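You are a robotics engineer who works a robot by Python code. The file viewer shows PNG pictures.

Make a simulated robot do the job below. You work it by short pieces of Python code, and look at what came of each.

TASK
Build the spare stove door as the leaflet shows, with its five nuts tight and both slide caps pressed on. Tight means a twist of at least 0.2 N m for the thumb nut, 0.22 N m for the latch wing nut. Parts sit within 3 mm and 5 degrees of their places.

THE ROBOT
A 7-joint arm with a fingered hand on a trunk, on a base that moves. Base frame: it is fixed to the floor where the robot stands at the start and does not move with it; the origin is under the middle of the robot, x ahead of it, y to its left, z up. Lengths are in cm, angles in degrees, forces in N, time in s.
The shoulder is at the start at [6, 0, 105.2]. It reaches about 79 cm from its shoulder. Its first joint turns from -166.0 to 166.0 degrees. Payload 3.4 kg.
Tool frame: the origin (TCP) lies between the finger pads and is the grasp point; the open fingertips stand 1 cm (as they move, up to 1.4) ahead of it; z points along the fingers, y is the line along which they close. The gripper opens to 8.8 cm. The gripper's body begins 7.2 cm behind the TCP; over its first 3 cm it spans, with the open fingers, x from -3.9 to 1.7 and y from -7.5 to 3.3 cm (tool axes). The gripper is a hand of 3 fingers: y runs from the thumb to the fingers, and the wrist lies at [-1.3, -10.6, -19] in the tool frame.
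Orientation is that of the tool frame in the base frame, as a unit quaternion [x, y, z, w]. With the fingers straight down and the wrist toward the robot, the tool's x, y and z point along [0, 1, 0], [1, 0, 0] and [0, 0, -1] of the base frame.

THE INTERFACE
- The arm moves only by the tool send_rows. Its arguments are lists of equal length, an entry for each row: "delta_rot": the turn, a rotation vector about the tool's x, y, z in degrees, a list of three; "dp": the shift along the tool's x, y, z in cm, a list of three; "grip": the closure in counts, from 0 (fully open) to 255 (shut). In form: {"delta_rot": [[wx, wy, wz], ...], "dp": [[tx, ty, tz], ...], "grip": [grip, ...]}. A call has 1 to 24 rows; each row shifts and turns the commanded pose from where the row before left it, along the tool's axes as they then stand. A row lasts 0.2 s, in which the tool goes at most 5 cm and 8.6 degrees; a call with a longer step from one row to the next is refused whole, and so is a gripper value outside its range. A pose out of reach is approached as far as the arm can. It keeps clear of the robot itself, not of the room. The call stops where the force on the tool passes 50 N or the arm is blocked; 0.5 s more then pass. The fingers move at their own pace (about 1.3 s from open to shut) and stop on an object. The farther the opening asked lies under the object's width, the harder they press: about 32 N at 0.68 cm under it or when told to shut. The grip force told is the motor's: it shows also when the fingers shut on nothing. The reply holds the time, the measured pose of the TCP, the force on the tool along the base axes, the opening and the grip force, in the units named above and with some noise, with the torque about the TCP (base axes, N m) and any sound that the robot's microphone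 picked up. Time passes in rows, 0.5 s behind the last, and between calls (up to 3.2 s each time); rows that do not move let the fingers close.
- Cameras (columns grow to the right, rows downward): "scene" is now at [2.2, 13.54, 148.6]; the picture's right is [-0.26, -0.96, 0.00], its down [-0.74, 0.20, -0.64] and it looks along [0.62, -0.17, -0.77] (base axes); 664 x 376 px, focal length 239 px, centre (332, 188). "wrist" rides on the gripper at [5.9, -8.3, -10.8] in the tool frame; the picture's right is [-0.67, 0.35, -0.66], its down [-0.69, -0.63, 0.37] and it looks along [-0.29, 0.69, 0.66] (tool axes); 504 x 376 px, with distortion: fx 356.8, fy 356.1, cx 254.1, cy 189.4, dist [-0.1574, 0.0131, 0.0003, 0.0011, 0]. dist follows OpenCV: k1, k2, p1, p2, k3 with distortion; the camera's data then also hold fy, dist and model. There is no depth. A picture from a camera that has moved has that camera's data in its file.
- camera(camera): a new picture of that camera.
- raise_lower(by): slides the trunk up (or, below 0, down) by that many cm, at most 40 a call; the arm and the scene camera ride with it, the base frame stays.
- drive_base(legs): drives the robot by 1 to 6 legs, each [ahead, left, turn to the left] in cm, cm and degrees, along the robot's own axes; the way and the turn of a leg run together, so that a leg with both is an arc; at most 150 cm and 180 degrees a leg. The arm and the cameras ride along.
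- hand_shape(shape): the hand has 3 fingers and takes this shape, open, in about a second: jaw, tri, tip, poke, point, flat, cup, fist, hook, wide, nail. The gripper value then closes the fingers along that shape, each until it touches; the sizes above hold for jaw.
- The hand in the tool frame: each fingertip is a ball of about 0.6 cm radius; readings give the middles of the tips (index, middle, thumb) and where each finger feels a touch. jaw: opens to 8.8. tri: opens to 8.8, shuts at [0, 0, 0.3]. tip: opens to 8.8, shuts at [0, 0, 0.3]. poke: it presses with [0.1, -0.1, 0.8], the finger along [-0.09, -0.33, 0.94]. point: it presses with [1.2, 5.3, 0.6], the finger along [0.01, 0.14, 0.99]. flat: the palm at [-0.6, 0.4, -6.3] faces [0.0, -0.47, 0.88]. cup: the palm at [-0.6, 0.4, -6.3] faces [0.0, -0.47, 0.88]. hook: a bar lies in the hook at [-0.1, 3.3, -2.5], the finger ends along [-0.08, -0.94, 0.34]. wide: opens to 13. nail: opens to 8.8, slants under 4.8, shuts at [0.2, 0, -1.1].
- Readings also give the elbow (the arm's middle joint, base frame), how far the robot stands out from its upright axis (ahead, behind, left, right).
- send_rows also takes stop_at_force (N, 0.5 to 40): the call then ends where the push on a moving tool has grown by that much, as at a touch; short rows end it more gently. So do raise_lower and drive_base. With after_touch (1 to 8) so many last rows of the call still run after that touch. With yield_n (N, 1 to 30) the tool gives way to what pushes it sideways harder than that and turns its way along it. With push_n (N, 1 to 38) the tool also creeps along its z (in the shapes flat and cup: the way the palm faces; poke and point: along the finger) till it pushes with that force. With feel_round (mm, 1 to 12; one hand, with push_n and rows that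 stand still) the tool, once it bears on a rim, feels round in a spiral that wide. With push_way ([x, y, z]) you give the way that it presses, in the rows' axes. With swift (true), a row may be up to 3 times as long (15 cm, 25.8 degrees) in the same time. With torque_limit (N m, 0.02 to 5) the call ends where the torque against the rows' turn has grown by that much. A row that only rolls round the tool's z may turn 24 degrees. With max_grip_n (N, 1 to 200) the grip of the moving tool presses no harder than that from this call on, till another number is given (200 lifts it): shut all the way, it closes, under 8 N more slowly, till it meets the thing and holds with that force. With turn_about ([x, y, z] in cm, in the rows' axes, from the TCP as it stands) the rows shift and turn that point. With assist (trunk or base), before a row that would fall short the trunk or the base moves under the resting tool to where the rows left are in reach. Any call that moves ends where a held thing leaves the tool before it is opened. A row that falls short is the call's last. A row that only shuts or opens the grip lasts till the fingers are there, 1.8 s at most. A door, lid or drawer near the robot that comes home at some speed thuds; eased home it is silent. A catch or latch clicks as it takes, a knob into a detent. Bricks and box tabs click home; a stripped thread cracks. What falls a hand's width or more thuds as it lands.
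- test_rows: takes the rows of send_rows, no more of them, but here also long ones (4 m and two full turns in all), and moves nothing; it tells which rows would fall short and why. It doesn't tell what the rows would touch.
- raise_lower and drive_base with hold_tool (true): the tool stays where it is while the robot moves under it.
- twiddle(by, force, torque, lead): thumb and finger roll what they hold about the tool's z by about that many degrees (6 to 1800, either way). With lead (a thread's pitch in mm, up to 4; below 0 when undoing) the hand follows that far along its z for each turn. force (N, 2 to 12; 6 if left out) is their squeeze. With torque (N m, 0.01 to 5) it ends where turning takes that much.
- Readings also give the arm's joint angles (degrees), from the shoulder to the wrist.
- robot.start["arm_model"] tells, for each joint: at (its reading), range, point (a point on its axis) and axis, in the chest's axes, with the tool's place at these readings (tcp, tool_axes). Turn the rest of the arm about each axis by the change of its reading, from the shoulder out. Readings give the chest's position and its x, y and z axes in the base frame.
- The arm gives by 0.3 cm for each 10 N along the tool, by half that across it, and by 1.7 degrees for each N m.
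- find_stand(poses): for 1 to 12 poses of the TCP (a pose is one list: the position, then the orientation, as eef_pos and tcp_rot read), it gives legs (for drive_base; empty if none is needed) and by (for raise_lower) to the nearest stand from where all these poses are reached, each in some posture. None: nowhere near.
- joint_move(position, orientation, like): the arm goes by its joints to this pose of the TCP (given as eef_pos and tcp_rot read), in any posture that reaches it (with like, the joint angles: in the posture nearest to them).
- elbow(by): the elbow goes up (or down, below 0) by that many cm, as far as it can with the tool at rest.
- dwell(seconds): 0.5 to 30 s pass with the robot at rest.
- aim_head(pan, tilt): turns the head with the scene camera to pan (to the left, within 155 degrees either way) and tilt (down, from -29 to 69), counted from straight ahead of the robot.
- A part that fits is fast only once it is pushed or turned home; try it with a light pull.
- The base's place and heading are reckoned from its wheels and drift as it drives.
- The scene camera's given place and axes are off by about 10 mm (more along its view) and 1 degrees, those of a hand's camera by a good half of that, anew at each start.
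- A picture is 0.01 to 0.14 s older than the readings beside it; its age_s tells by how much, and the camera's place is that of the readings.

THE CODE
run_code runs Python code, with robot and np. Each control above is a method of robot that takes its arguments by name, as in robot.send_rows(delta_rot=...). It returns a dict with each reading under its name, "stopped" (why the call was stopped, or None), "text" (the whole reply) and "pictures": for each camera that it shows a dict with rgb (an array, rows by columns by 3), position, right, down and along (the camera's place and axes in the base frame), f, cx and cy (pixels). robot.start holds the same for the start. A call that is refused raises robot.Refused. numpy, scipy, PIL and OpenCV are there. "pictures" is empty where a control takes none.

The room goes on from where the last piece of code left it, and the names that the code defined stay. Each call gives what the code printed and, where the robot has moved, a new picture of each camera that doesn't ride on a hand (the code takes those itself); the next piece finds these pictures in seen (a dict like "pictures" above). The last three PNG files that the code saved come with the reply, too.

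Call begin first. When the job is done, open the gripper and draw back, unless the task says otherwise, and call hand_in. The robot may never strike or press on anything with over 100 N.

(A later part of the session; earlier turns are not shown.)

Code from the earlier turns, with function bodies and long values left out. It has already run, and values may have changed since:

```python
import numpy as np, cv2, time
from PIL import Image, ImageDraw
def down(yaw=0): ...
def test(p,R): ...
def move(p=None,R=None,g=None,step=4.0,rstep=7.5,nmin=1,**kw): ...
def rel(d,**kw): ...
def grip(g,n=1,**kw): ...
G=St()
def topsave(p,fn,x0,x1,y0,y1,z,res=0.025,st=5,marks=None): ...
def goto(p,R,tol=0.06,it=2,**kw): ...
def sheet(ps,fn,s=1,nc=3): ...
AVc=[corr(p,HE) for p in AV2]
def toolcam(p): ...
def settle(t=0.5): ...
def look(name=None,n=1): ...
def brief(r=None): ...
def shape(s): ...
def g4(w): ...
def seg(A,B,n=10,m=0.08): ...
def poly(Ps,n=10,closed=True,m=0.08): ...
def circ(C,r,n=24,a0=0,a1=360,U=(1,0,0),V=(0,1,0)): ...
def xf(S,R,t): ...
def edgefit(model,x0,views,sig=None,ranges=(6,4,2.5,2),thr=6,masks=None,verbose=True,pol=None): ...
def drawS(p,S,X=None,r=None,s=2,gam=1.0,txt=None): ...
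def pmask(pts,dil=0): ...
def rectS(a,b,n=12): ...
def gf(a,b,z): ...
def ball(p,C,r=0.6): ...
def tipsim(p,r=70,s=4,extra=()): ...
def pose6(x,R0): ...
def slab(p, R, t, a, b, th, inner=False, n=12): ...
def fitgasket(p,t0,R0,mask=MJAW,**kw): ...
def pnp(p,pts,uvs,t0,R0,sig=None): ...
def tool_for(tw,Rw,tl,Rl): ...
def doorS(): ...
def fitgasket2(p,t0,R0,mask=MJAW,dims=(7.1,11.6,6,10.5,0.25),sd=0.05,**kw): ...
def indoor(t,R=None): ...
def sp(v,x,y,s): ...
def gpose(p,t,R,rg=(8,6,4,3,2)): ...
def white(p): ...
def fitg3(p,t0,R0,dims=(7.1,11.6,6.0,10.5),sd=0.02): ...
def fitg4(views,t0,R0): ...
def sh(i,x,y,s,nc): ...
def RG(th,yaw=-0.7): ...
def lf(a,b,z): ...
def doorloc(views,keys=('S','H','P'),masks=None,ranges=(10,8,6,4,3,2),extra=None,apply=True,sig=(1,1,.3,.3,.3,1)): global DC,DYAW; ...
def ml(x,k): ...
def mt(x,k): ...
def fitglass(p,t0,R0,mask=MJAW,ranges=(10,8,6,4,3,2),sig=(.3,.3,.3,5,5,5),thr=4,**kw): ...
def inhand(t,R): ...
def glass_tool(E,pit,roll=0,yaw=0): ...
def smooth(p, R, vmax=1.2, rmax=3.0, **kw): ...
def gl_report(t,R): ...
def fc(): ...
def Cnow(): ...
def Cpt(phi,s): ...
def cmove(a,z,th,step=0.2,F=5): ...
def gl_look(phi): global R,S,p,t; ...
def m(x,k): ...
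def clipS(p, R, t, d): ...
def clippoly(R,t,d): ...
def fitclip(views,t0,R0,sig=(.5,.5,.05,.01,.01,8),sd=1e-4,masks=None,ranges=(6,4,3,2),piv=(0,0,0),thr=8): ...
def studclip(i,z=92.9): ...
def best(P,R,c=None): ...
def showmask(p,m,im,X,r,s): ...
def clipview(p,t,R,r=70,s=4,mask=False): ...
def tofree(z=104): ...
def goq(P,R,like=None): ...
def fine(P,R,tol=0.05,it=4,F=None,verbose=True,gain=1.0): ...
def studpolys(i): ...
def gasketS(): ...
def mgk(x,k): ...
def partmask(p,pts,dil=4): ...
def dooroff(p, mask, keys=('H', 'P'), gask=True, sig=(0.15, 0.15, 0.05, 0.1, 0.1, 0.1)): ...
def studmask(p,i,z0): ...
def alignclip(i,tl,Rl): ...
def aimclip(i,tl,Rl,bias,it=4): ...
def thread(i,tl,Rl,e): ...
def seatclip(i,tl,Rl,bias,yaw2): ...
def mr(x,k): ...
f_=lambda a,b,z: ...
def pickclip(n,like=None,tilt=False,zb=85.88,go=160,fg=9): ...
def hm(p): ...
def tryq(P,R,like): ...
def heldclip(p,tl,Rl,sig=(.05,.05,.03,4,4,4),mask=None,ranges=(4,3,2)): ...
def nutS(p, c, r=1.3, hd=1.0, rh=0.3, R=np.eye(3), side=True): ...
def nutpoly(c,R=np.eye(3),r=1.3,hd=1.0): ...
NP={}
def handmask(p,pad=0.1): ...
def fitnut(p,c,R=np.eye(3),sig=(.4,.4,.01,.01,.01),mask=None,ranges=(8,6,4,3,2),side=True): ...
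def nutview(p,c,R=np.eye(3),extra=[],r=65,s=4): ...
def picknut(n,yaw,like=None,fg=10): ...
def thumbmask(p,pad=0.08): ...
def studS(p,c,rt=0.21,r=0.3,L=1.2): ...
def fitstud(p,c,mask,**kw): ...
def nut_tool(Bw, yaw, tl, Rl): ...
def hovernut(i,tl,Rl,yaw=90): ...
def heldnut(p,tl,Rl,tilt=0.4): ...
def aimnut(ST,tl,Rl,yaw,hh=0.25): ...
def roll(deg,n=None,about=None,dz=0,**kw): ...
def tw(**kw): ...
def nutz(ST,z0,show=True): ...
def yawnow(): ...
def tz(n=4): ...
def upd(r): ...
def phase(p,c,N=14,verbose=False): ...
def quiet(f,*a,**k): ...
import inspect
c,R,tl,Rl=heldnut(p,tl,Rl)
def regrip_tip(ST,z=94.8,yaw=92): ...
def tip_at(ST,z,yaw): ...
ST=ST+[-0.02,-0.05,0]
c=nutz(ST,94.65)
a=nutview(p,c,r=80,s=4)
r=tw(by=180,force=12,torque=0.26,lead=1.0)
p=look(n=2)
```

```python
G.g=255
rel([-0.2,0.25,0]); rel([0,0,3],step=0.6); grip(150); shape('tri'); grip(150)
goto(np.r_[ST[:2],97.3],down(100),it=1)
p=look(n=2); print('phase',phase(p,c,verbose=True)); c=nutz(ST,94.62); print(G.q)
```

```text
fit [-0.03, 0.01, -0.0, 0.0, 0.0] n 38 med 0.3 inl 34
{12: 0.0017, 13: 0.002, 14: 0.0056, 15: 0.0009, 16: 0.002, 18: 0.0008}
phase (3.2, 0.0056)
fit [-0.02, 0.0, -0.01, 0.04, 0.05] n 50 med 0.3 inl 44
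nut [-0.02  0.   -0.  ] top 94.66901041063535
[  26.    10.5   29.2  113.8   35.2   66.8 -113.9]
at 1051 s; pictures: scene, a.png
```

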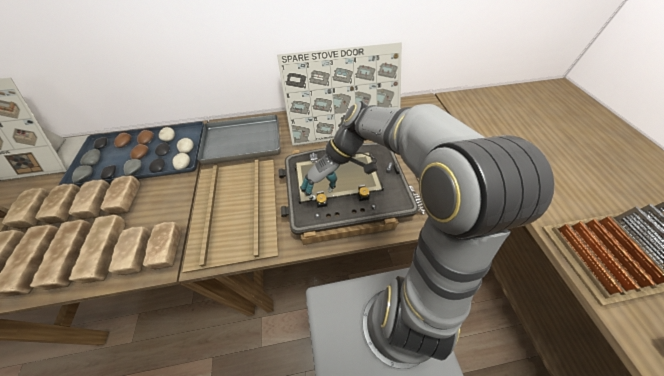

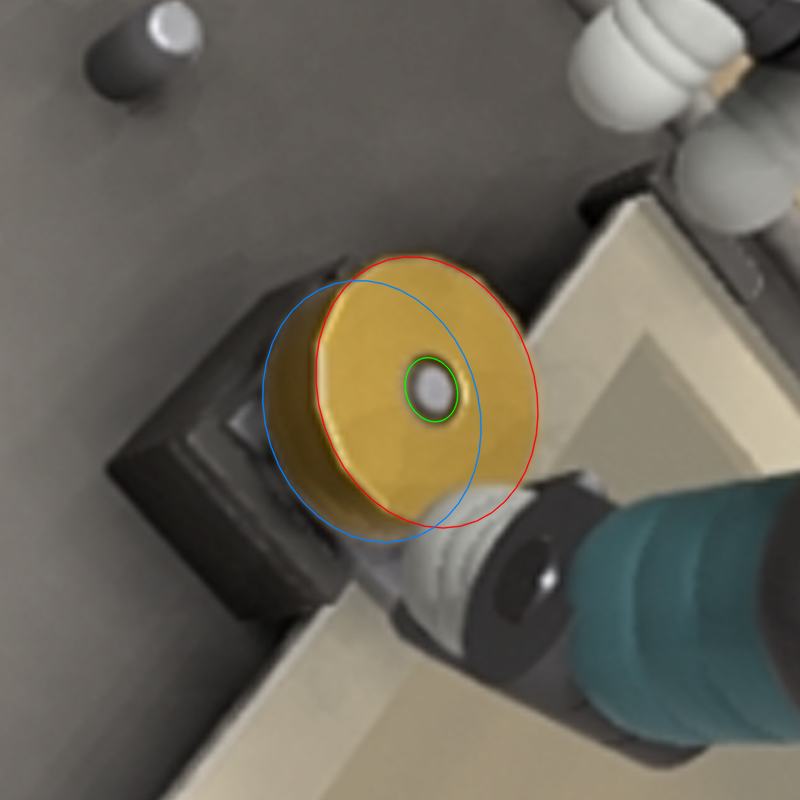

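```python
def tstud(ST,n=3):
    v=[];F=[]
    for i in range(n):
        settle(); f=np.array(G.r['mean force']); d=(G.p-ST)/100
        v.append(G.T[2]+d[0]*f[1]-d[1]*f[0]); F.append(f)
    return np.mean(v),np.mean(F,0)
def tighten(ST,yaw0=122,fg=25,z=94.5,target=0.26,yawmin=76,step=4,offy=0.03):
    Rt=down(yaw0); P=np.r_[ST[:2],z]-Rt@np.array([0,offy,0])
    grip(150)
    if G.p[2]>z+1.5: goto(P+[0,0,1.8],Rt,it=1)
    r=move(P,Rt,step=0.4,rstep=4,stop_at_force=2.5); settle(); fine(P,Rt,it=2,tol=0.08)
    t0,F0=tstud(ST,4); print('zero',round(t0,3),F0)
    grip(255,max_grip_n=fg); t,F=tstud(ST); print('gripped',round(t,3),F,G.r['finger_gap'],G.r['fingertips'])
    log=[]
    while yawnow()-step>=yawmin:
        ab=G.R.T@(ST-G.p)
        roll(step,about=ab); t,F=tstud(ST); log.append((yawnow(),t))
        print(round(yawnow(),1),round(t,3),F.round(1),G.r['finger_gap'],G.r['fingertips'])
        if t>=target or np.linalg.norm(F)>14 or G.r['finger_gap']<1.2: break
    grip(150)
    return log
log=tighten(ST)
rel([0,0,2.6],step=0.6); p=look(n=2); print('phase',phase(p,c,verbose=True)); c=nutz(ST,94.62)
```

```text
fine 1 err [ 0.06 -0.08 -0.05] 0.22
zero -0.01 [-0.22 -0.07 -0.1 ]
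gripped 0.03 [-0.63  0.33 -0.06] 1.74 [[0.74, 1.49, 0.26], [-0.83, 1.47, 0.37], [0.02, -1.36, 0.22]]
118.0 0.033 [-0.3  1.9 -0. ] 1.5 [[0.65, 1.39, 0.33], [-0.54, 1.62, 0.47], [-0.1, -1.4, 0.17]]
114.2 0.211 [-2.3 -1.9  0.1] 1.56 [[0.65, 1.39, 0.33], [-0.95, 1.42, 0.41], [-0.05, -1.42, 0.19]]
110.2 0.074 [ 3.8  0.4 -2.6] 1.49 [[0.69, 1.49, 0.23], [-0.76, 1.38, 0.35], [-0.06, -1.5, 0.17]]
106.2 0.182 [ 3.7  0.5 -2.3] 1.47 [[0.68, 1.33, 0.27], [-0.76, 1.38, 0.35], [-0.06, -1.5, 0.17]]
102.3 0.255 [ 5.2  0.4 -2.5] 1.48 [[0.68, 1.33, 0.27], [-0.76, 1.38, 0.35], [-0.11, -1.5, 0.17]]
98.7 0.282 [ 5.2  0.7 -2.7] 1.45 [[0.68, 1.33, 0.27], [-0.76, 1.38, 0.35], [0.11, -1.46, 0.15]]
fit [-0.0, 0.02, 0.0, 0.0, 0.0] n 37 med 0.3 inl 34
{12: 0.0004, 13: 0.0023, 14: 0.0053, 15: 0.0007, 16: 0.0018, 18: 0.0007}
phase (-2.9, 0.0053)
fit [-0.02, 0.0, 0.02, 0.02, 0.08] n 49 med 0.28 inl 45
nut [-0.02  0.    0.02] top 94.69233683344558
at 1082 s; pictures: scene, a.png
```

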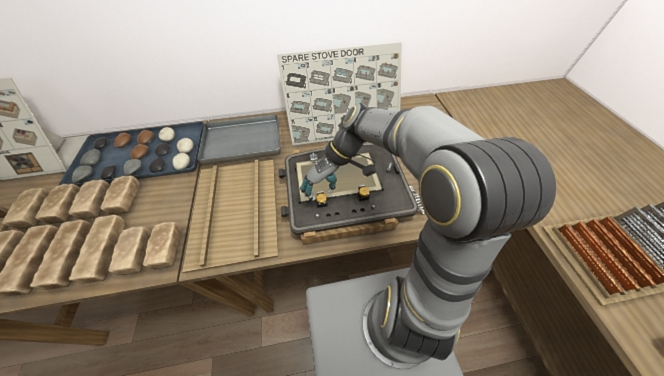

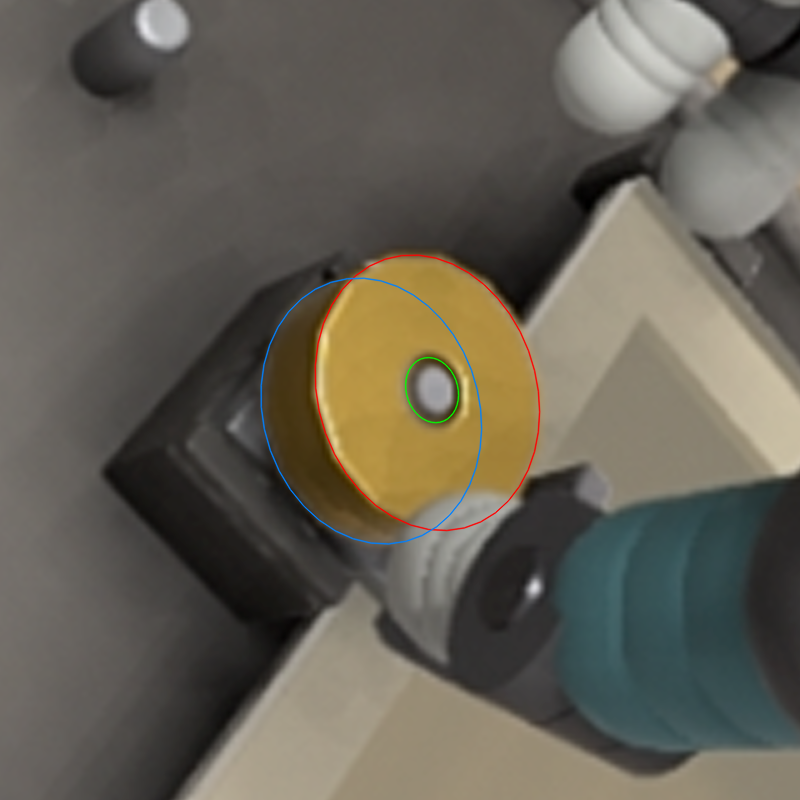

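```python
ST1=ST.copy()
rel([0,0,2],step=2)
ST2=studclip(2,94.67)[0]; goto(np.r_[ST2[:2],99],down(100),step=3,it=1); goto(np.r_[ST2[:2],97.2],down(100),it=1)
p=look(n=2); c,_=fitnut(p,np.r_[ST2[:2],94.62],sig=(.2,.2,.01,.01,.01),ranges=(5,4,3,2),mask=thumbmask(p)); print(c,ST2); ST2[:2]=c[:2]
print('phase',phase(p,c)); print(G.q)
log=tighten(ST2)
rel([0,0,2.6],step=0.6); p=look(n=2); print('phase',phase(p,c,verbose=True)); c=nutz(ST2,94.62)
topsave(AVc[1],'b.png',56,80,-42,-18,86.6,res=0.03,st=2)
```

```text
fit [0.05, 0.01, 0.0, -0.0, 0.0] n 50 med 0.32 inl 38
[49.96  4.36 94.62] [49.91  4.36 94.62]
fit [-0.0, 0.01, -0.0, 0.0, 0.0] n 37 med 0.31 inl 30
phase (11.0, 0.0051)
[  35.4   12.9   19.8  110.    29.5   76.9 -126.9]
fine 1 err [ 0.07 -0.04  0.04] 0.35
zero -0.003 [-0.09  0.03  0.17]
gripped 0.07 [-0.75 -0.07  0.08] 1.43 [[0.69, 1.43, 0.35], [-0.85, 1.27, 0.31], [-0.21, -1.63, 0.2]]
118.5 0.2 [-1.5 -1.2  0.3] 1.37 [[0.57, 1.32, 0.24], [-0.85, 1.27, 0.31], [-0.17, -1.63, 0.08]]
114.0 0.082 [-5.8 -0.8  0.2] 1.41 [[0.67, 1.22, 0.29], [-0.57, 1.29, 0.46], [0.42, -1.52, 0.17]]
110.2 0.002 [-7.1 -1.2  0. ] 1.35 [[0.77, 1.12, 0.31], [-0.51, 1.41, 0.33], [0.04, -1.56, 0.15]]
105.6 -0.044 [-6.7 -1.5  0.3] 1.33 [[0.95, 1.06, 0.32], [-0.39, 1.38, 0.39], [0.01, -1.56, 0.21]]
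102.1 0.129 [-5.8 -1.3  0.3] 1.39 [[0.77, 1.16, 0.34], [-0.78, 1.44, 0.41], [0.04, -1.5, 0.2]]
98.1 0.066 [ 0.2 -3.1  0.1] 1.38 [[0.92, 1.2, 0.3], [-1.03, 1.23, 0.22], [0.1, -1.56, 0.22]]
93.9 0.14 [-2.8 -3.2  0.5] 1.39 [[0.81, 1.33, 0.35], [-1.03, 1.23, 0.22], [-0.09, -1.51, 0.24]]
90.4 0.189 [-3.8 -2.3  0.2] 1.45 [[0.67, 1.2, 0.24], [-1.28, 1.1, 0.28], [-0.25, -1.5, 0.22]]
86.0 0.039 [3.8 0.9 0.5] 1.38 [[0.57, 1.46, 0.24], [-0.61, 1.23, 0.37], [0.03, -1.55, 0.1]]
82.3 0.039 [ 4.4 -1.4  0.4] 1.38 [[0.59, 1.47, 0.3], [-0.61, 1.23, 0.37], [-0.13, -1.52, 0.17]]
78.4 0.13 [ 2.5 -1.7  0.5] 1.38 [[0.59, 1.47, 0.3], [-0.71, 1.18, 0.23], [-0.15, -1.53, 0.25]]
fit [-0.0, -0.03, -0.0, -0.0, 0.0] n 36 med 0.42 inl 28
{12: 0.0013, 13: 0.0016, 14: 0.0052, 15: 0.0025, 16: 0.0012, 18: 0.0006}
phase (9.1, 0.0052)
fit [0.01, -0.02, -0.02, -0.06, 0.09] n 48 med 0.44 inl 36
nut [ 0.01 -0.01 -0.02] top 94.65359646693926
at 1127 s; pictures: scene, a.png, b.png
```

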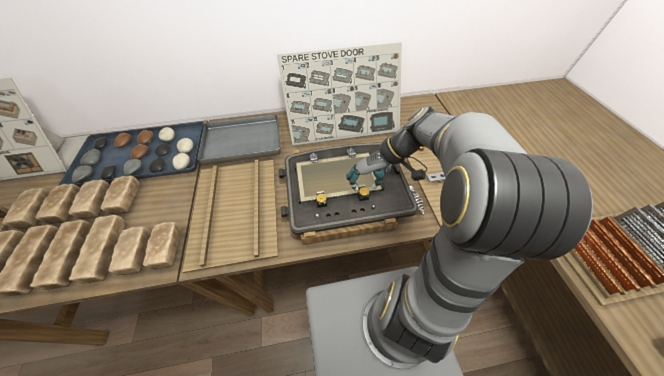

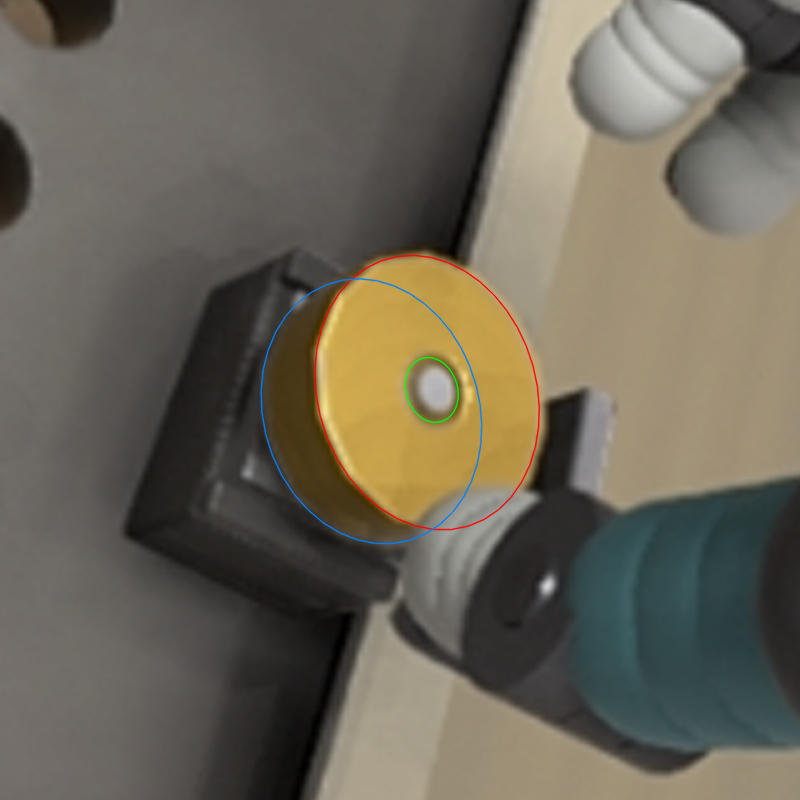

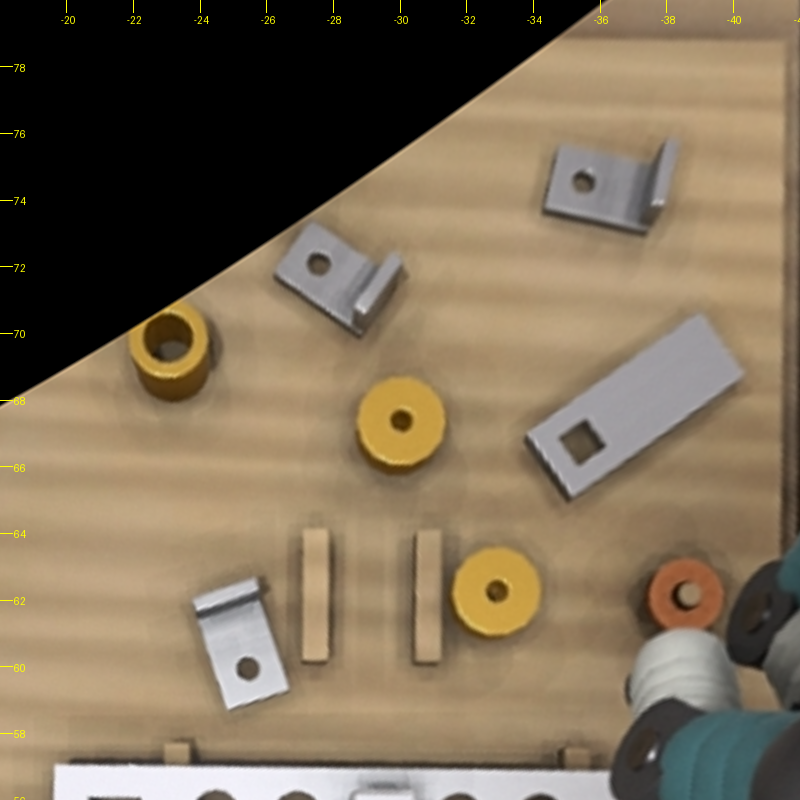

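```python
log=tighten(ST2,yaw0=120,fg=19,z=94.47,target=0.25,offy=0.0)
rel([0,0,2.6],step=0.6); p=look(n=2); print('phase',phase(p,c,verbose=True))
```

```text
fine 1 err [ 0.02 -0.04  0.  ] 0.17
zero -0.0 [-0.24  0.03  0.05]
gripped 0.031 [ 0.41  1.37 -0.08] 1.57 [[0.82, 1.23, 0.42], [-0.67, 1.28, 0.31], [-0.07, -1.62, 0.21]]
115.9 0.032 [-2.8 -0.1 -0.1] 1.6 [[0.71, 1.28, 0.34], [-0.85, 1.38, 0.19], [0.03, -1.68, 0.22]]
112.0 -0.001 [-5.3 -1.2  0. ] 1.61 [[0.71, 1.28, 0.34], [-0.85, 1.38, 0.19], [-0.15, -1.63, 0.22]]
108.0 0.056 [-6.1 -0.9 -0.1] 1.61 [[0.68, 1.18, 0.31], [-0.85, 1.38, 0.19], [-0.15, -1.65, 0.2]]
104.1 0.143 [-8.2 -1.4 -0.1] 1.61 [[0.68, 1.18, 0.31], [-0.78, 1.32, 0.35], [-0.15, -1.65, 0.2]]
100.3 0.188 [-6.8  0.6 -0.1] 1.6 [[0.68, 1.18, 0.31], [-0.81, 1.38, 0.34], [0.01, -1.61, 0.1]]
96.7 0.28 [-7.5  0.2 -0.3] 1.58 [[0.73, 1.05, 0.27], [-0.75, 1.49, 0.41], [0.01, -1.61, 0.1]]
fit [-0.07, 0.03, -0.0, 0.0, 0.0] n 35 med 0.37 inl 29
{12: 0.0009, 13: 0.0019, 14: 0.0057, 15: 0.0009, 16: 0.001, 18: 0.0014}
phase (9.2, 0.0057)
at 1156 s; pictures: scene
```

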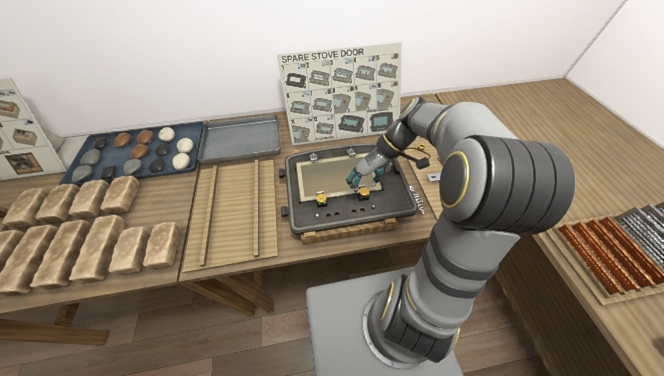

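```python
tofree(106)
print(best(NP['N3'],down(-20)),best(NP['N3'],down(-40)),best(NP['N4'],down(-5)),best(NP['N4'],down(-15)))
like=best(NP['N3'],down(-35))[1]
try:
    tl,Rl=picknut('N3',-35,like=like)
except AssertionError as e: print('assert',e); print(G.p,G.q)
```

```text
(66, array([ 43.,  52.,   6.,  69.,  18.,  26., -35.]), array([ 34., -10., 119.])) (69, array([34., 49., -2., 73., -4., 21.,  8.]), array([ 36.,  -7., 120.])) (66, array([ 44.,  52.,  -7.,  68.,  48.,  41., -74.]), array([ 34., -11., 119.])) (69, array([ 41.,  49., -10.,  74.,  49.,  34., -66.]), array([ 34.,  -9., 120.]))
want [39. 31.  4. 72. -2. 40.  0.] 0.0
p [ 65.47 -27.91 103.17] | ft_force: [-0.4, -0.6, 0.6] | torque: [-0.02, -0.02, 0.01] | finger_gap: 3.54 | finger_force: 0.0 | fingertips: [[0.8, 2.44, 0.25], [-0.79, 2.34, 0.31], [0.05, -2.51, 0.2]] | joint angles: [38.3, 31.6, 3.1, 71.0, -1.4, 40.7, -0.3]
[38.  46.6  2.2 72.1 -1.4 24.  -1. ]
fit [0.02, 0.05, 0.0, -0.0, -0.0] n 50 med 0.22 inl 49
fine 1 err [-0.01 -0.06  0.07] 0.17
fit [-0.01, -0.06, 0.0, -0.0, -0.0] n 51 med 0.37 inl 48
nut in tool [ 0.    0.04 -0.04] None
p [ 67.39 -29.87  87.2 ] | ft_force: [-0.7, 0.2, -0.5] | mean force: [0.04, 0.06, 0.2] | torque: [0.0, -0.03, 0.0] | finger_gap: 1.88 | finger_force: 6.5 | fingertips: [[0.89, 1.46, 0.39], [-0.79, 1.64, 0.28], [-0.09, -1.6, 0.18]] | touch: [[0.63, 1.25, 0.43], [-0.66, 1.18, 0.28], [-0.1, -1.18, 0.22]] | joint angles: [38.1, 49.5, 2.2, 72.1, -1.2, 21.5, -1.1] | joints allow a turn about the tool's z of: [70.0, -60.0]
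fit [-0.01, -0.04, 0.02, -0.01, -0.16] n 25 med 0.16 inl 25
fit [0.01, -0.07, -0.0, -3.09, 1.02] n 25 med 0.26 inl 25
in hand [-0.06  0.11 -0.05] [ 0.05 -0.02 -1.  ]
at 1172 s; pictures: scene, a.png
```

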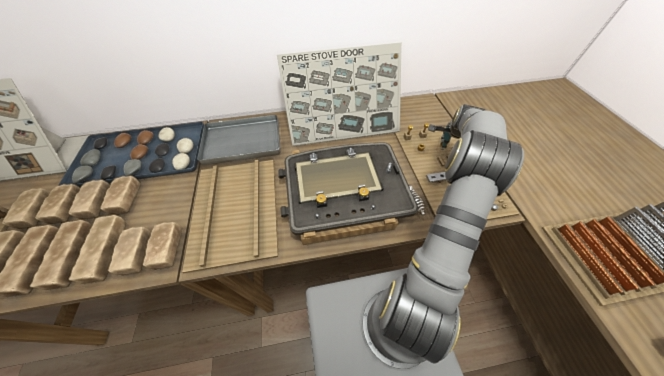

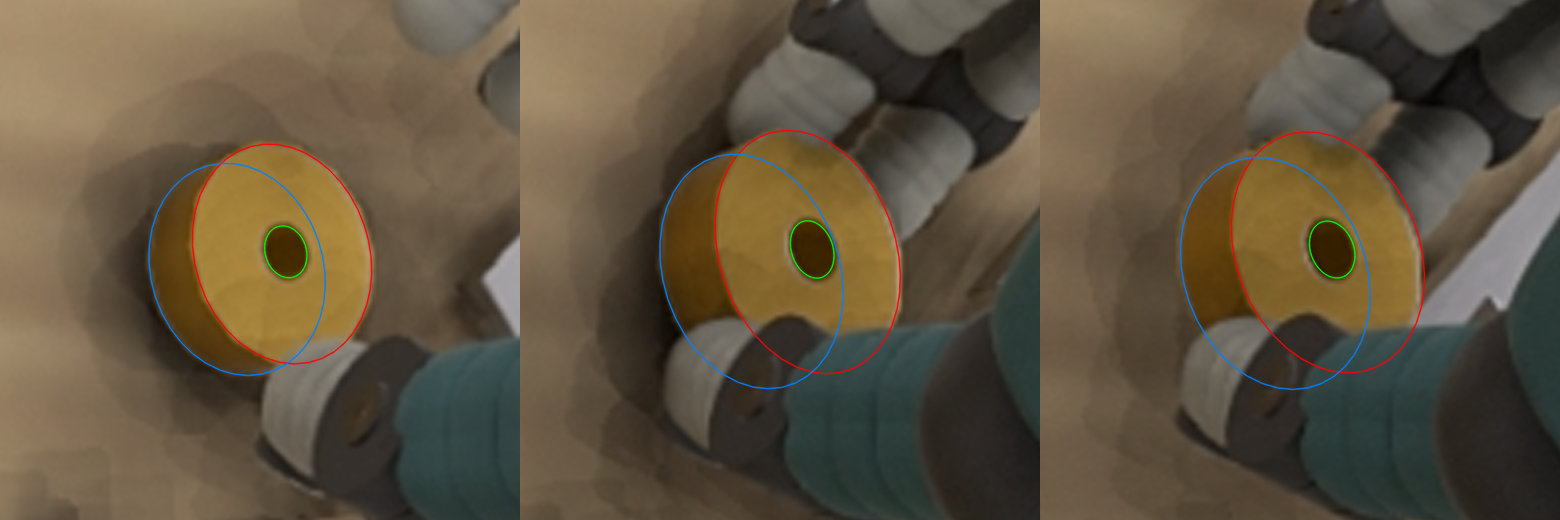

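```python
tofree(106)
st=studclip(3,94.67)[0]; print(st,best(st,down(100)),best(st,down(55)))
print(test([62,4,106],down(60))[:100])
move([62,4,106],down(60),step=3); print(G.q)
move([66.5,16,103],down(65),step=3); print(G.q)
tl,Rl,ST=hovernut(3,tl,Rl,yaw=95); print(ST)
```

```text
[66.86 16.15 94.62] (39, array([ 17.,  53.,  35.,  60.,  10.,  76., -97.]), array([ 40.,   0., 119.])) (56, array([ -3.,  29.,  -1.,  91.,  44.,  45., -81.]), array([ 33.,   6., 126.]))
every row is in reach
fingertips at the last pose, as now bent (base frame): [[62.1, 5.5, 105.8], [6
[ 48.8  20.8  42.   87.2  23.   65.4 -77.8]
[ 27.8  32.2  41.   78.9  13.3  56.6 -65.5]
[ 26.   37.4  39.3  80.3  11.9  53.6 -66.1]
fit [-0.05, -0.06, -0.0, -0.05, 0.04] n 36 med 0.3 inl 32
in hand [-0.03  0.03 -0.05] [-0.  0. -1.]
fit [0.0, 0.03, -0.0] n 16 med 0.18 inl 13
[ 22.7  50.1  43.1  62.3   5.7  74.3 -88.6]
fit [0.03, 0.07, 0.0, 0.01, -0.14] n 38 med 0.43 inl 32
in hand [-0.07  0.09 -0.05] [ 0.  0. -1.]
fit [0.01, 0.08, -0.0] n 19 med 0.28 inl 18
stud offsets [array([ 0.  ,  0.03, -0.  ]), array([ 0.01,  0.08, -0.  ])]
[66.86 16.21 94.62]
at 1183 s; pictures: scene, a.png
```

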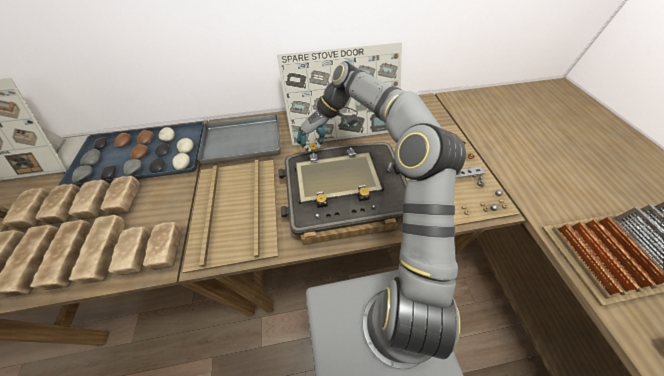

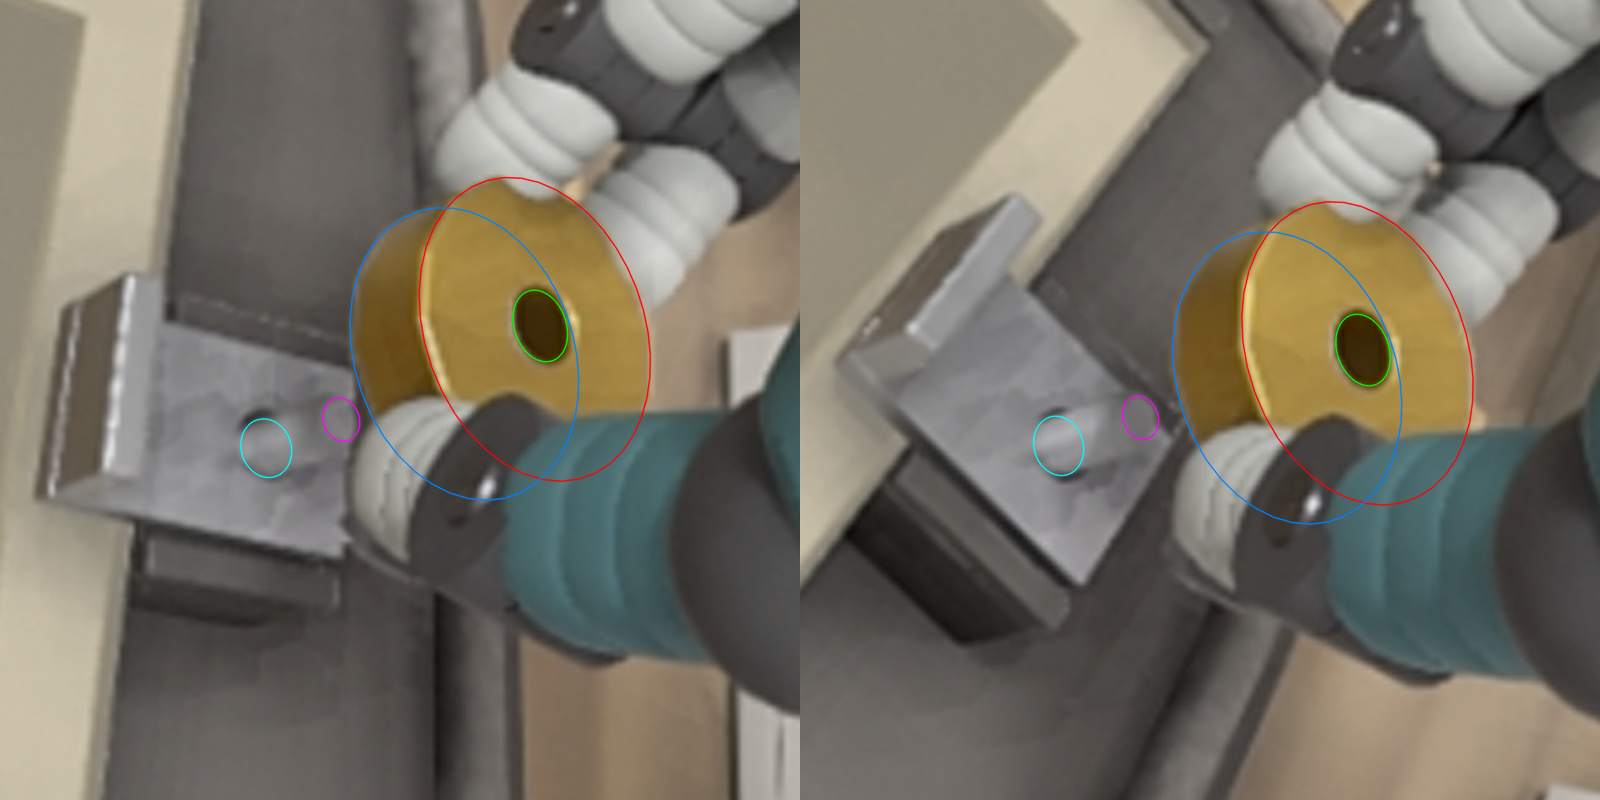

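```python
tl,Rl,e=aimnut(ST,tl,Rl,95)
z0=G.p[2]
r=rel([0,0,-1.5],step=0.15,stop_at_force=3); print(z0-G.p[2]); settle(); brief()
p=look(); c,R,tl,Rl=heldnut(p,tl,Rl); print(c,c-ST); Image.fromarray(nutview(p,c,R,r=80,s=5)).save('a.png')
```

```text
fit [-0.01, -0.0, -0.0, 0.02, -0.09] n 37 med 0.3 inl 33
in hand [-0.05  0.09 -0.05] [ 0. -0. -1.]
err [ 0.08 -0.13  0.08]
fit [0.02, -0.03, -0.0, 0.0, -0.1] n 37 med 0.36 inl 31
in hand [-0.06  0.06 -0.04] [ 0.  0. -1.]
err [-0.05 -0.05  0.24]
fit [0.02, 0.03, 0.0, -0.01, -0.08] n 37 med 0.36 inl 32
in hand [-0.09  0.09 -0.05] [ 0.  0. -1.]
err [-0.05  0.06  0.4 ]
fit [-0.04, -0.02, -0.0, 0.01, -0.09] n 37 med 0.29 inl 32
in hand [-0.05  0.08 -0.05] [ 0. -0. -1.]
err [0.01 0.   0.19]
STOPPED: stopped in row 10: the force on the tool changed by as much as was asked; the commanded pose now lies on the row's line, as far along as the tool got
1.2279666984452149
p [66.82 16.16 94.88] | ft_force: [-2.9, -1.5, 1.1] | mean force: [-2.73, -0.81, 0.06] | torque: [-0.03, 0.01, 0.0] | finger_gap: 1.78 | finger_force: 10.2 | fingertips: [[0.78, 1.38, 0.35], [-0.77, 1.53, 0.32], [0.11, -1.56, 0.35]] | touch: [[0.63, 1.07, 0.24], [-0.61, 1.13, 0.25], [0.02, -1.17, 0.3]] | joint angles: [22.4, 52.6, 42.3, 63.6, 5.2, 71.7, -89.9]
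fit [-0.03, -0.06, -0.0, -0.01, -0.08] n 38 med 0.34 inl 35
in hand [-0.01  0.02 -0.04] [ 0.  0. -1.]
[66.83 16.2  94.94] [-0.03 -0.    0.33]
at 1192 s; pictures: scene, a.png
```

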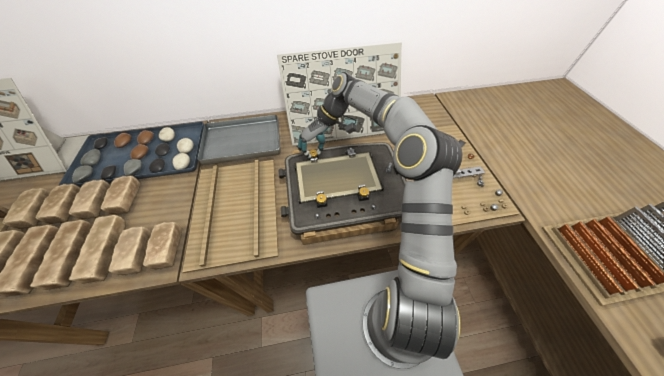

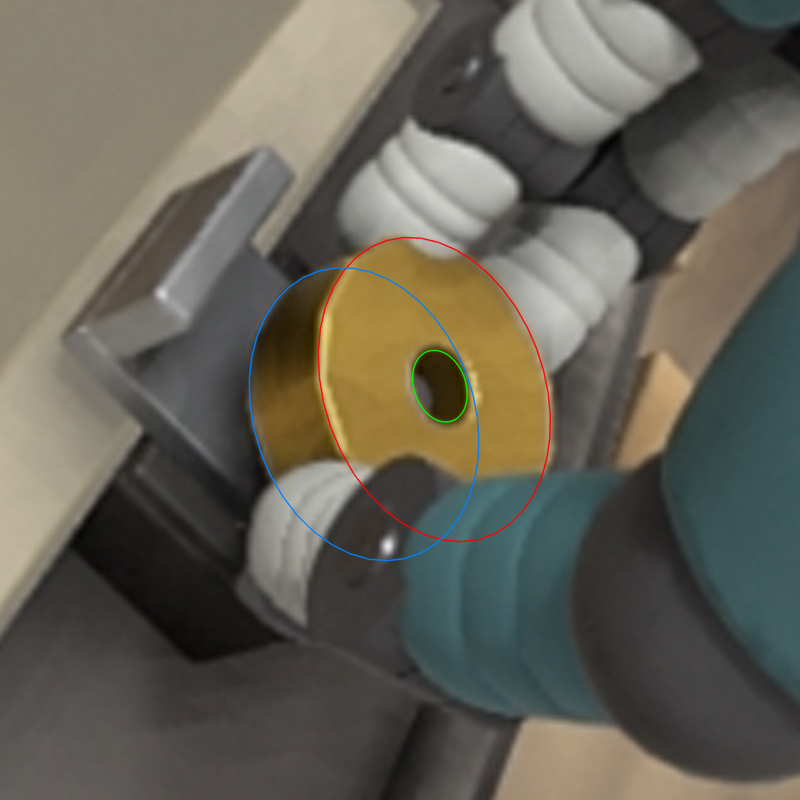

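```python
r=roll(20,about=tl,push_n=3); brief()
grip(145); rel([0,0,2.5],step=0.6)
p=look(n=2); c,_=fitnut(p,np.r_[ST[:2],95.0],sig=(.1,.1,.05,.01,.01),ranges=(5,4,3,2),mask=thumbmask(p)); print(c); ST[:2]=(ST[:2]+c[:2])/2
shape('tip'); grip(145)
tip_at(ST,94.8,100); brief()
r=tw(by=1500,force=6,torque=0.1,lead=1.0); print(yawnow()); c=nutz(ST,94.65)
```

```text
p [66.83 16.2  94.88] | ft_force: [-2.8, -0.8, 1.6] | torque: [-0.01, 0.01, 0.0] | finger_gap: 1.79 | finger_force: 10.2 | fingertips: [[0.78, 1.26, 0.23], [-0.77, 1.53, 0.32], [0.11, -1.56, 0.35]] | touch: [[0.58, 1.14, 0.28], [-0.57, 1.04, 0.36], [-0.05, -1.25, 0.3]] | joint angles: [26.6, 43.3, 40.9, 78.6, 10.5, 54.4, -77.4] | joints allow a turn about the tool's z of: [190.0, -50.0]
fit [-0.07, -0.07, 0.1, 0.0, -0.0] n 52 med 0.22 inl 51
[66.79 16.13 95.1 ]
fine 1 err [-0.05 -0.01 -0.  ] 0.28
p [66.76 16.19 94.8 ] | ft_force: [-0.6, 0.6, 0.6] | mean force: [0.12, -0.22, 0.41] | torque: [0.0, 0.0, 0.0] | finger_gap: 3.65 | finger_force: 0.0 | fingertips: [[-0.01, 2.52, 0.23], [-0.75, -0.26, -3.99], [-0.03, -2.46, 0.29]] | joint angles: [20.6, 54.7, 42.2, 59.6, 3.7, 76.0, -93.1]
[66.81 16.2  94.54] 1267.8 [-0.04, 0.0, 0.01] 2.73 fingers rolled: 1121.0 | strokes: 30
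99.90199395133179
fit [0.03, -0.01, -0.04, 0.19, -1.78] n 46 med 0.25 inl 45
nut [ 0.01 -0.01 -0.  ] top 94.66810669702981
at 1268 s; pictures: scene, a.png
```

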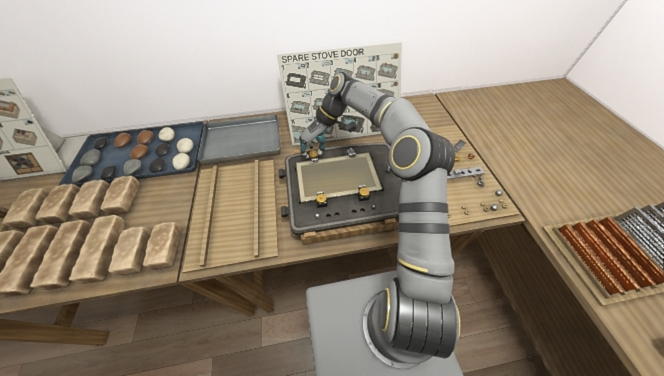

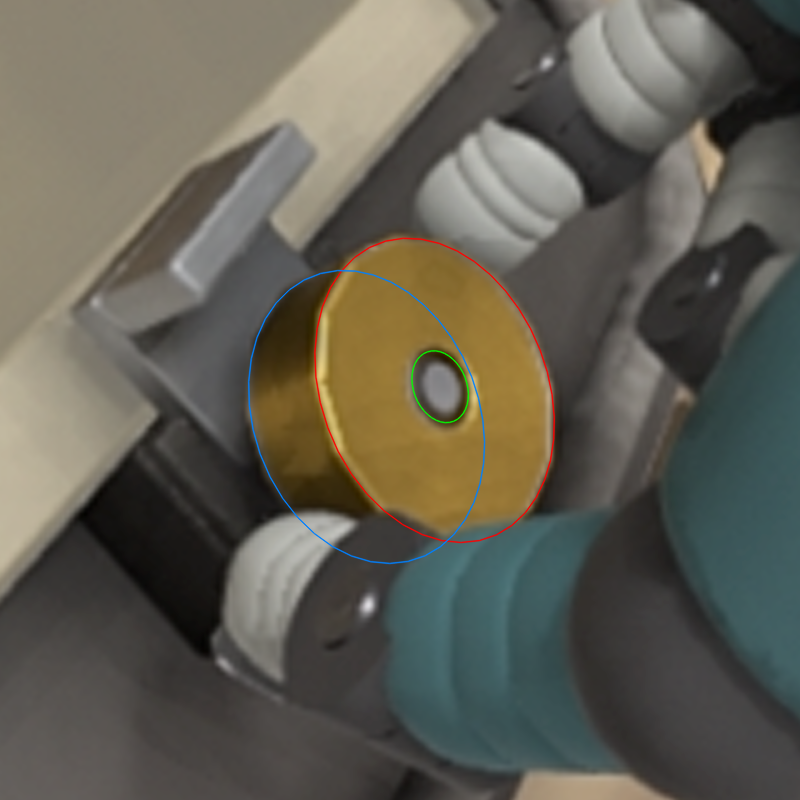

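```python
r=tw(by=360,force=6,torque=0.1,lead=1.0); print(yawnow(),G.q); c=nutz(ST,94.62); p=look(n=2); print(phase(p,c))
```

```text
[66.8  16.16 94.52] 1296.2 [0.01, 0.0, 0.01] 2.56 fingers rolled: 152.0 | strokes: 5 | stopped: the twist at the wrist rose to the torque asked for
65.30131545651035 [ 27.3  38.9  39.7  85.5  12.5  45.6 -70.8]
fit [-0.0, -0.0, 0.01, 0.02, -0.39] n 44 med 0.32 inl 43
nut [-0.   -0.    0.02] top 94.68556463427602
fit [-0.01, -0.0, 0.0, 0.0, -0.0] n 36 med 0.32 inl 34
(9.5, 0.0048)
at 1297 s; pictures: scene, a.png
```

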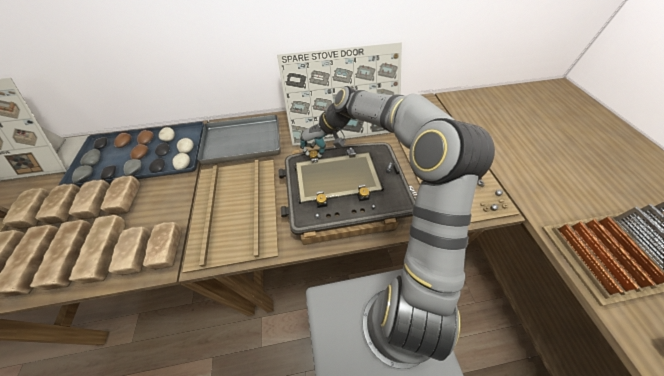

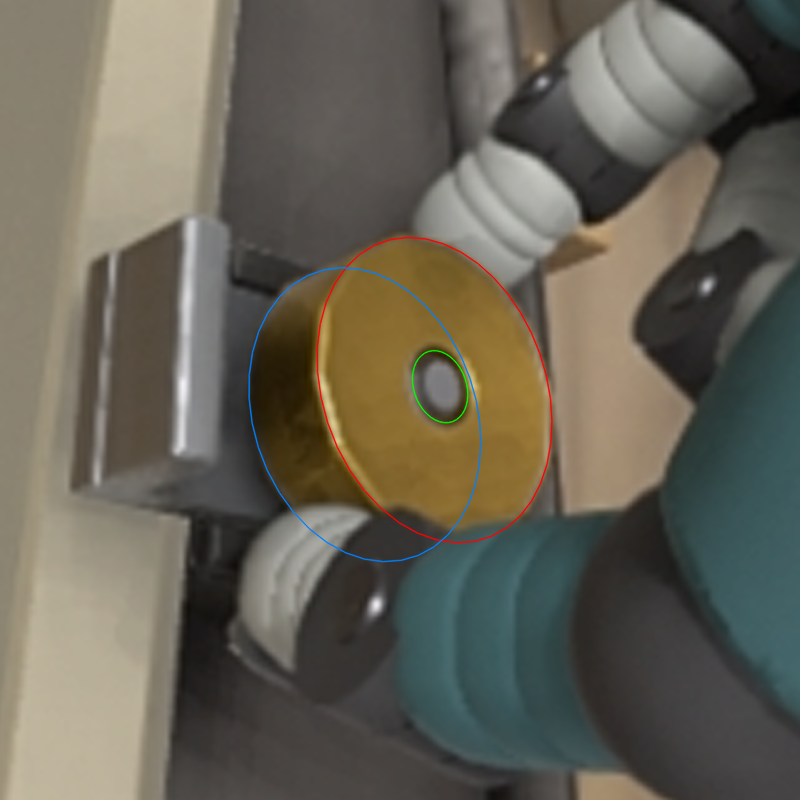

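```python
grip(145); rel([0,0,2.6],step=0.6); shape('tri'); grip(150)
log=tighten(ST,yaw0=102,fg=19,z=94.47,target=0.26,offy=0.0,yawmin=56)
rel([0,0,2.6],step=0.6); p=look(n=2); print('phase',phase(p,c)); c=nutz(ST,94.62)
```

```text
fine 1 err [-0.04 -0.04  0.02] 0.19
zero -0.012 [ 0.11 -0.14  0.07]
gripped -0.013 [-1.31 -0.46 -0.1 ] 1.74 [[0.71, 1.38, 0.26], [-0.82, 1.41, 0.31], [0.07, -1.73, 0.2]]
98.0 -0.023 [-0.3 -0.6 -0.2] 1.7 [[0.7, 1.23, 0.29], [-0.69, 1.45, 0.32], [0.05, -1.68, 0.24]]
93.9 0.038 [-0.9  0.7  0. ] 1.7 [[0.7, 1.23, 0.29], [-0.61, 1.56, 0.19], [0.02, -1.59, 0.15]]
89.9 0.075 [0.1 1.9 0.1] 1.6 [[0.7, 1.2, 0.32], [-0.61, 1.56, 0.19], [-0.07, -1.5, 0.21]]
86.1 0.1 [-1.7  2.3 -2.3] 1.63 [[0.7, 1.2, 0.32], [-0.58, 1.62, 0.3], [-0.07, -1.5, 0.21]]
82.2 0.138 [-0.7  2.1 -0.2] 1.63 [[0.81, 1.21, 0.29], [-0.58, 1.62, 0.3], [0.08, -1.53, 0.21]]
78.5 0.201 [-2.2  2.  -1.8] 1.63 [[0.81, 1.21, 0.29], [-0.58, 1.62, 0.3], [0.08, -1.53, 0.21]]
74.2 0.199 [-1.1  2.2 -0.4] 1.63 [[0.78, 1.1, 0.3], [-0.58, 1.62, 0.3], [0.08, -1.53, 0.21]]
70.4 0.207 [-3.1  1.4 -1.8] 1.54 [[0.78, 1.1, 0.3], [-0.62, 1.52, 0.28], [0.19, -1.51, 0.2]]
66.2 0.199 [-3.3  3.  -0.3] 1.47 [[0.69, 1.15, 0.27], [-0.87, 1.53, 0.31], [0.12, -1.47, 0.19]]
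62.4 0.227 [-3.2  2.5 -0.6] 1.47 [[0.69, 1.15, 0.27], [-0.68, 1.42, 0.25], [0.0, -1.62, 0.34]]
58.4 0.224 [-2.7  2.4 -2.5] 1.56 [[0.81, 1.08, 0.3], [-0.7, 1.62, 0.28], [0.01, -1.52, 0.15]]
fit [0.03, 0.01, 0.0, 0.0, -0.0] n 38 med 0.35 inl 35
phase (-6.8, 0.0053)
fit [-0.0, -0.02, 0.07, 0.07, -0.97] n 50 med 0.25 inl 49
nut [-0.01 -0.02  0.07] top 94.7434207594736
at 1345 s; pictures: scene, a.png
```

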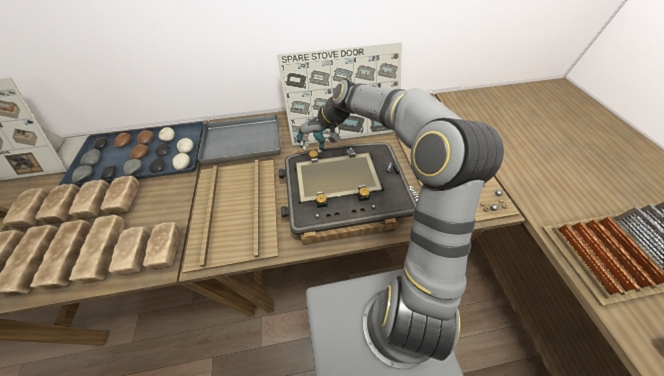

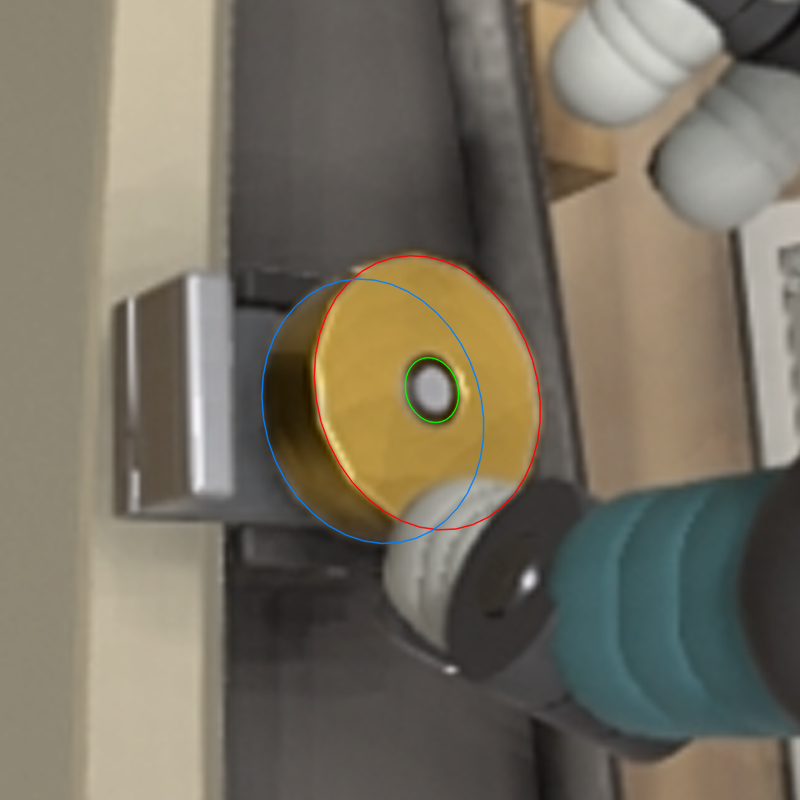

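```python
log=tighten(ST,yaw0=104,fg=20,z=94.47,target=0.265,offy=0.0,yawmin=56)
rel([0,0,2.6],step=0.6); p=look(n=2); print('phase',phase(p,c))
```

```text
fine 1 err [ 0.05 -0.08 -0.08] 0.23
zero 0.007 [-0.03 -0.11  0.09]
gripped 0.004 [-0.3   0.81 -0.03] 1.82 [[0.89, 1.53, 0.27], [-0.71, 1.4, 0.32], [0.03, -1.57, 0.17]]
99.7 0.063 [-0.2  0.2 -0.1] 1.6 [[0.77, 1.45, 0.35], [-0.75, 1.42, 0.34], [-0.03, -1.51, 0.22]]
96.1 0.079 [ 1.2 -2.1  0.1] 1.61 [[0.77, 1.45, 0.35], [-0.77, 1.39, 0.27], [-0.19, -1.56, 0.19]]
92.0 0.145 [ 1.6 -2.2 -0.1] 1.58 [[0.74, 1.41, 0.28], [-0.77, 1.39, 0.27], [-0.05, -1.66, 0.27]]
88.2 0.22 [ 3.2 -0.8 -0. ] 1.58 [[0.74, 1.41, 0.28], [-0.77, 1.39, 0.27], [-0.05, -1.66, 0.27]]
84.2 0.237 [ 3.5 -1.3  0. ] 1.55 [[0.74, 1.41, 0.28], [-0.77, 1.39, 0.27], [-0.08, -1.59, 0.21]]
80.3 0.249 [ 3.2 -2.7 -0.1] 1.54 [[0.74, 1.41, 0.28], [-0.77, 1.39, 0.27], [-0.08, -1.59, 0.21]]
76.2 0.253 [ 5.3 -1.2  0.1] 1.54 [[0.74, 1.41, 0.28], [-0.65, 1.21, 0.35], [0.17, -1.58, 0.16]]
72.2 0.259 [ 5.5 -2.6 -0.1] 1.54 [[0.74, 1.41, 0.28], [-0.63, 1.29, 0.3], [0.02, -1.62, 0.26]]
68.2 0.277 [ 5.4 -2.8 -0.1] 1.54 [[0.74, 1.41, 0.28], [-0.63, 1.29, 0.3], [0.02, -1.62, 0.26]]
fit [-0.05, -0.02, 0.0, 0.0, -0.0] n 39 med 0.25 inl 38
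phase (3.6, 0.0059)
at 1383 s; pictures: scene
```

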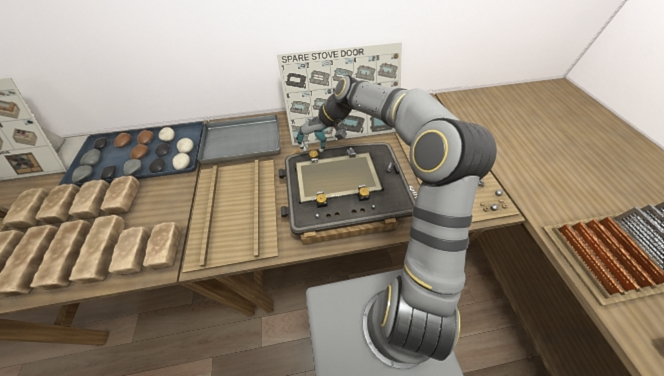

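```python
ST3=ST.copy()
tofree(106); move([60,0,107],down(30),step=3.5); print(G.q)
like=best(NP['N4'],down(-10))[1]
try:
    tl,Rl=picknut('N4',-10,like=like)
except AssertionError as e: print('assert',e); print(G.p,G.q)
```

```text
[ 50.9   3.   33.  103.3  32.2  52.4 -63.5]
want [ 38.  32. -15.  71.  39.  53. -56.] 0.0
p [ 60.42 -30.71 103.12] | ft_force: [0.4, -0.4, -1.0] | torque: [0.02, 0.0, 0.02] | finger_gap: 3.57 | finger_force: 0.0 | fingertips: [[0.7, 2.4, 0.38], [-0.71, 2.43, 0.43], [-0.03, -2.46, 0.14]] | joint angles: [39.0, 32.6, -13.5, 70.6, 37.9, 52.8, -55.1]
[ 43.2  47.2  -7.   71.4  44.5  38.8 -66.5]
fit [-0.09, 0.11, 0.0, -0.0, -0.0] n 49 med 0.28 inl 44
fine 1 err [0.05 0.01 0.04] 0.17
fit [-0.0, -0.08, 0.0, -0.0, -0.0] n 48 med 0.21 inl 43
nut in tool [-0.12  0.04 -0.16] None
p [ 62.3  -32.53  87.15] | ft_force: [-0.1, 0.4, 0.5] | mean force: [0.02, 0.02, 0.1] | torque: [-0.03, 0.0, 0.0] | finger_gap: 1.65 | finger_force: 7.2 | fingertips: [[0.76, 1.38, 0.28], [-0.64, 1.34, 0.35], [0.04, -1.71, 0.41]] | touch: [[0.5, 0.85, 0.29], [-0.62, 0.89, 0.33], [-0.08, -1.32, 0.31]] | joint angles: [44.3, 49.7, -5.1, 72.1, 46.0, 35.7, -69.4] | joints allow a turn about the tool's z of: [110.0, -40.0]
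fit [-0.17, -0.03, 0.01, 0.27, -0.39] n 21 med 0.22 inl 18
fit [-0.02, -0.02, -0.01, -0.2, -1.09] n 23 med 0.36 inl 21
in hand [-0.18 -0.16 -0.08] [-0.01 -0.03 -1.  ]
at 1399 s; pictures: scene, a.png
```

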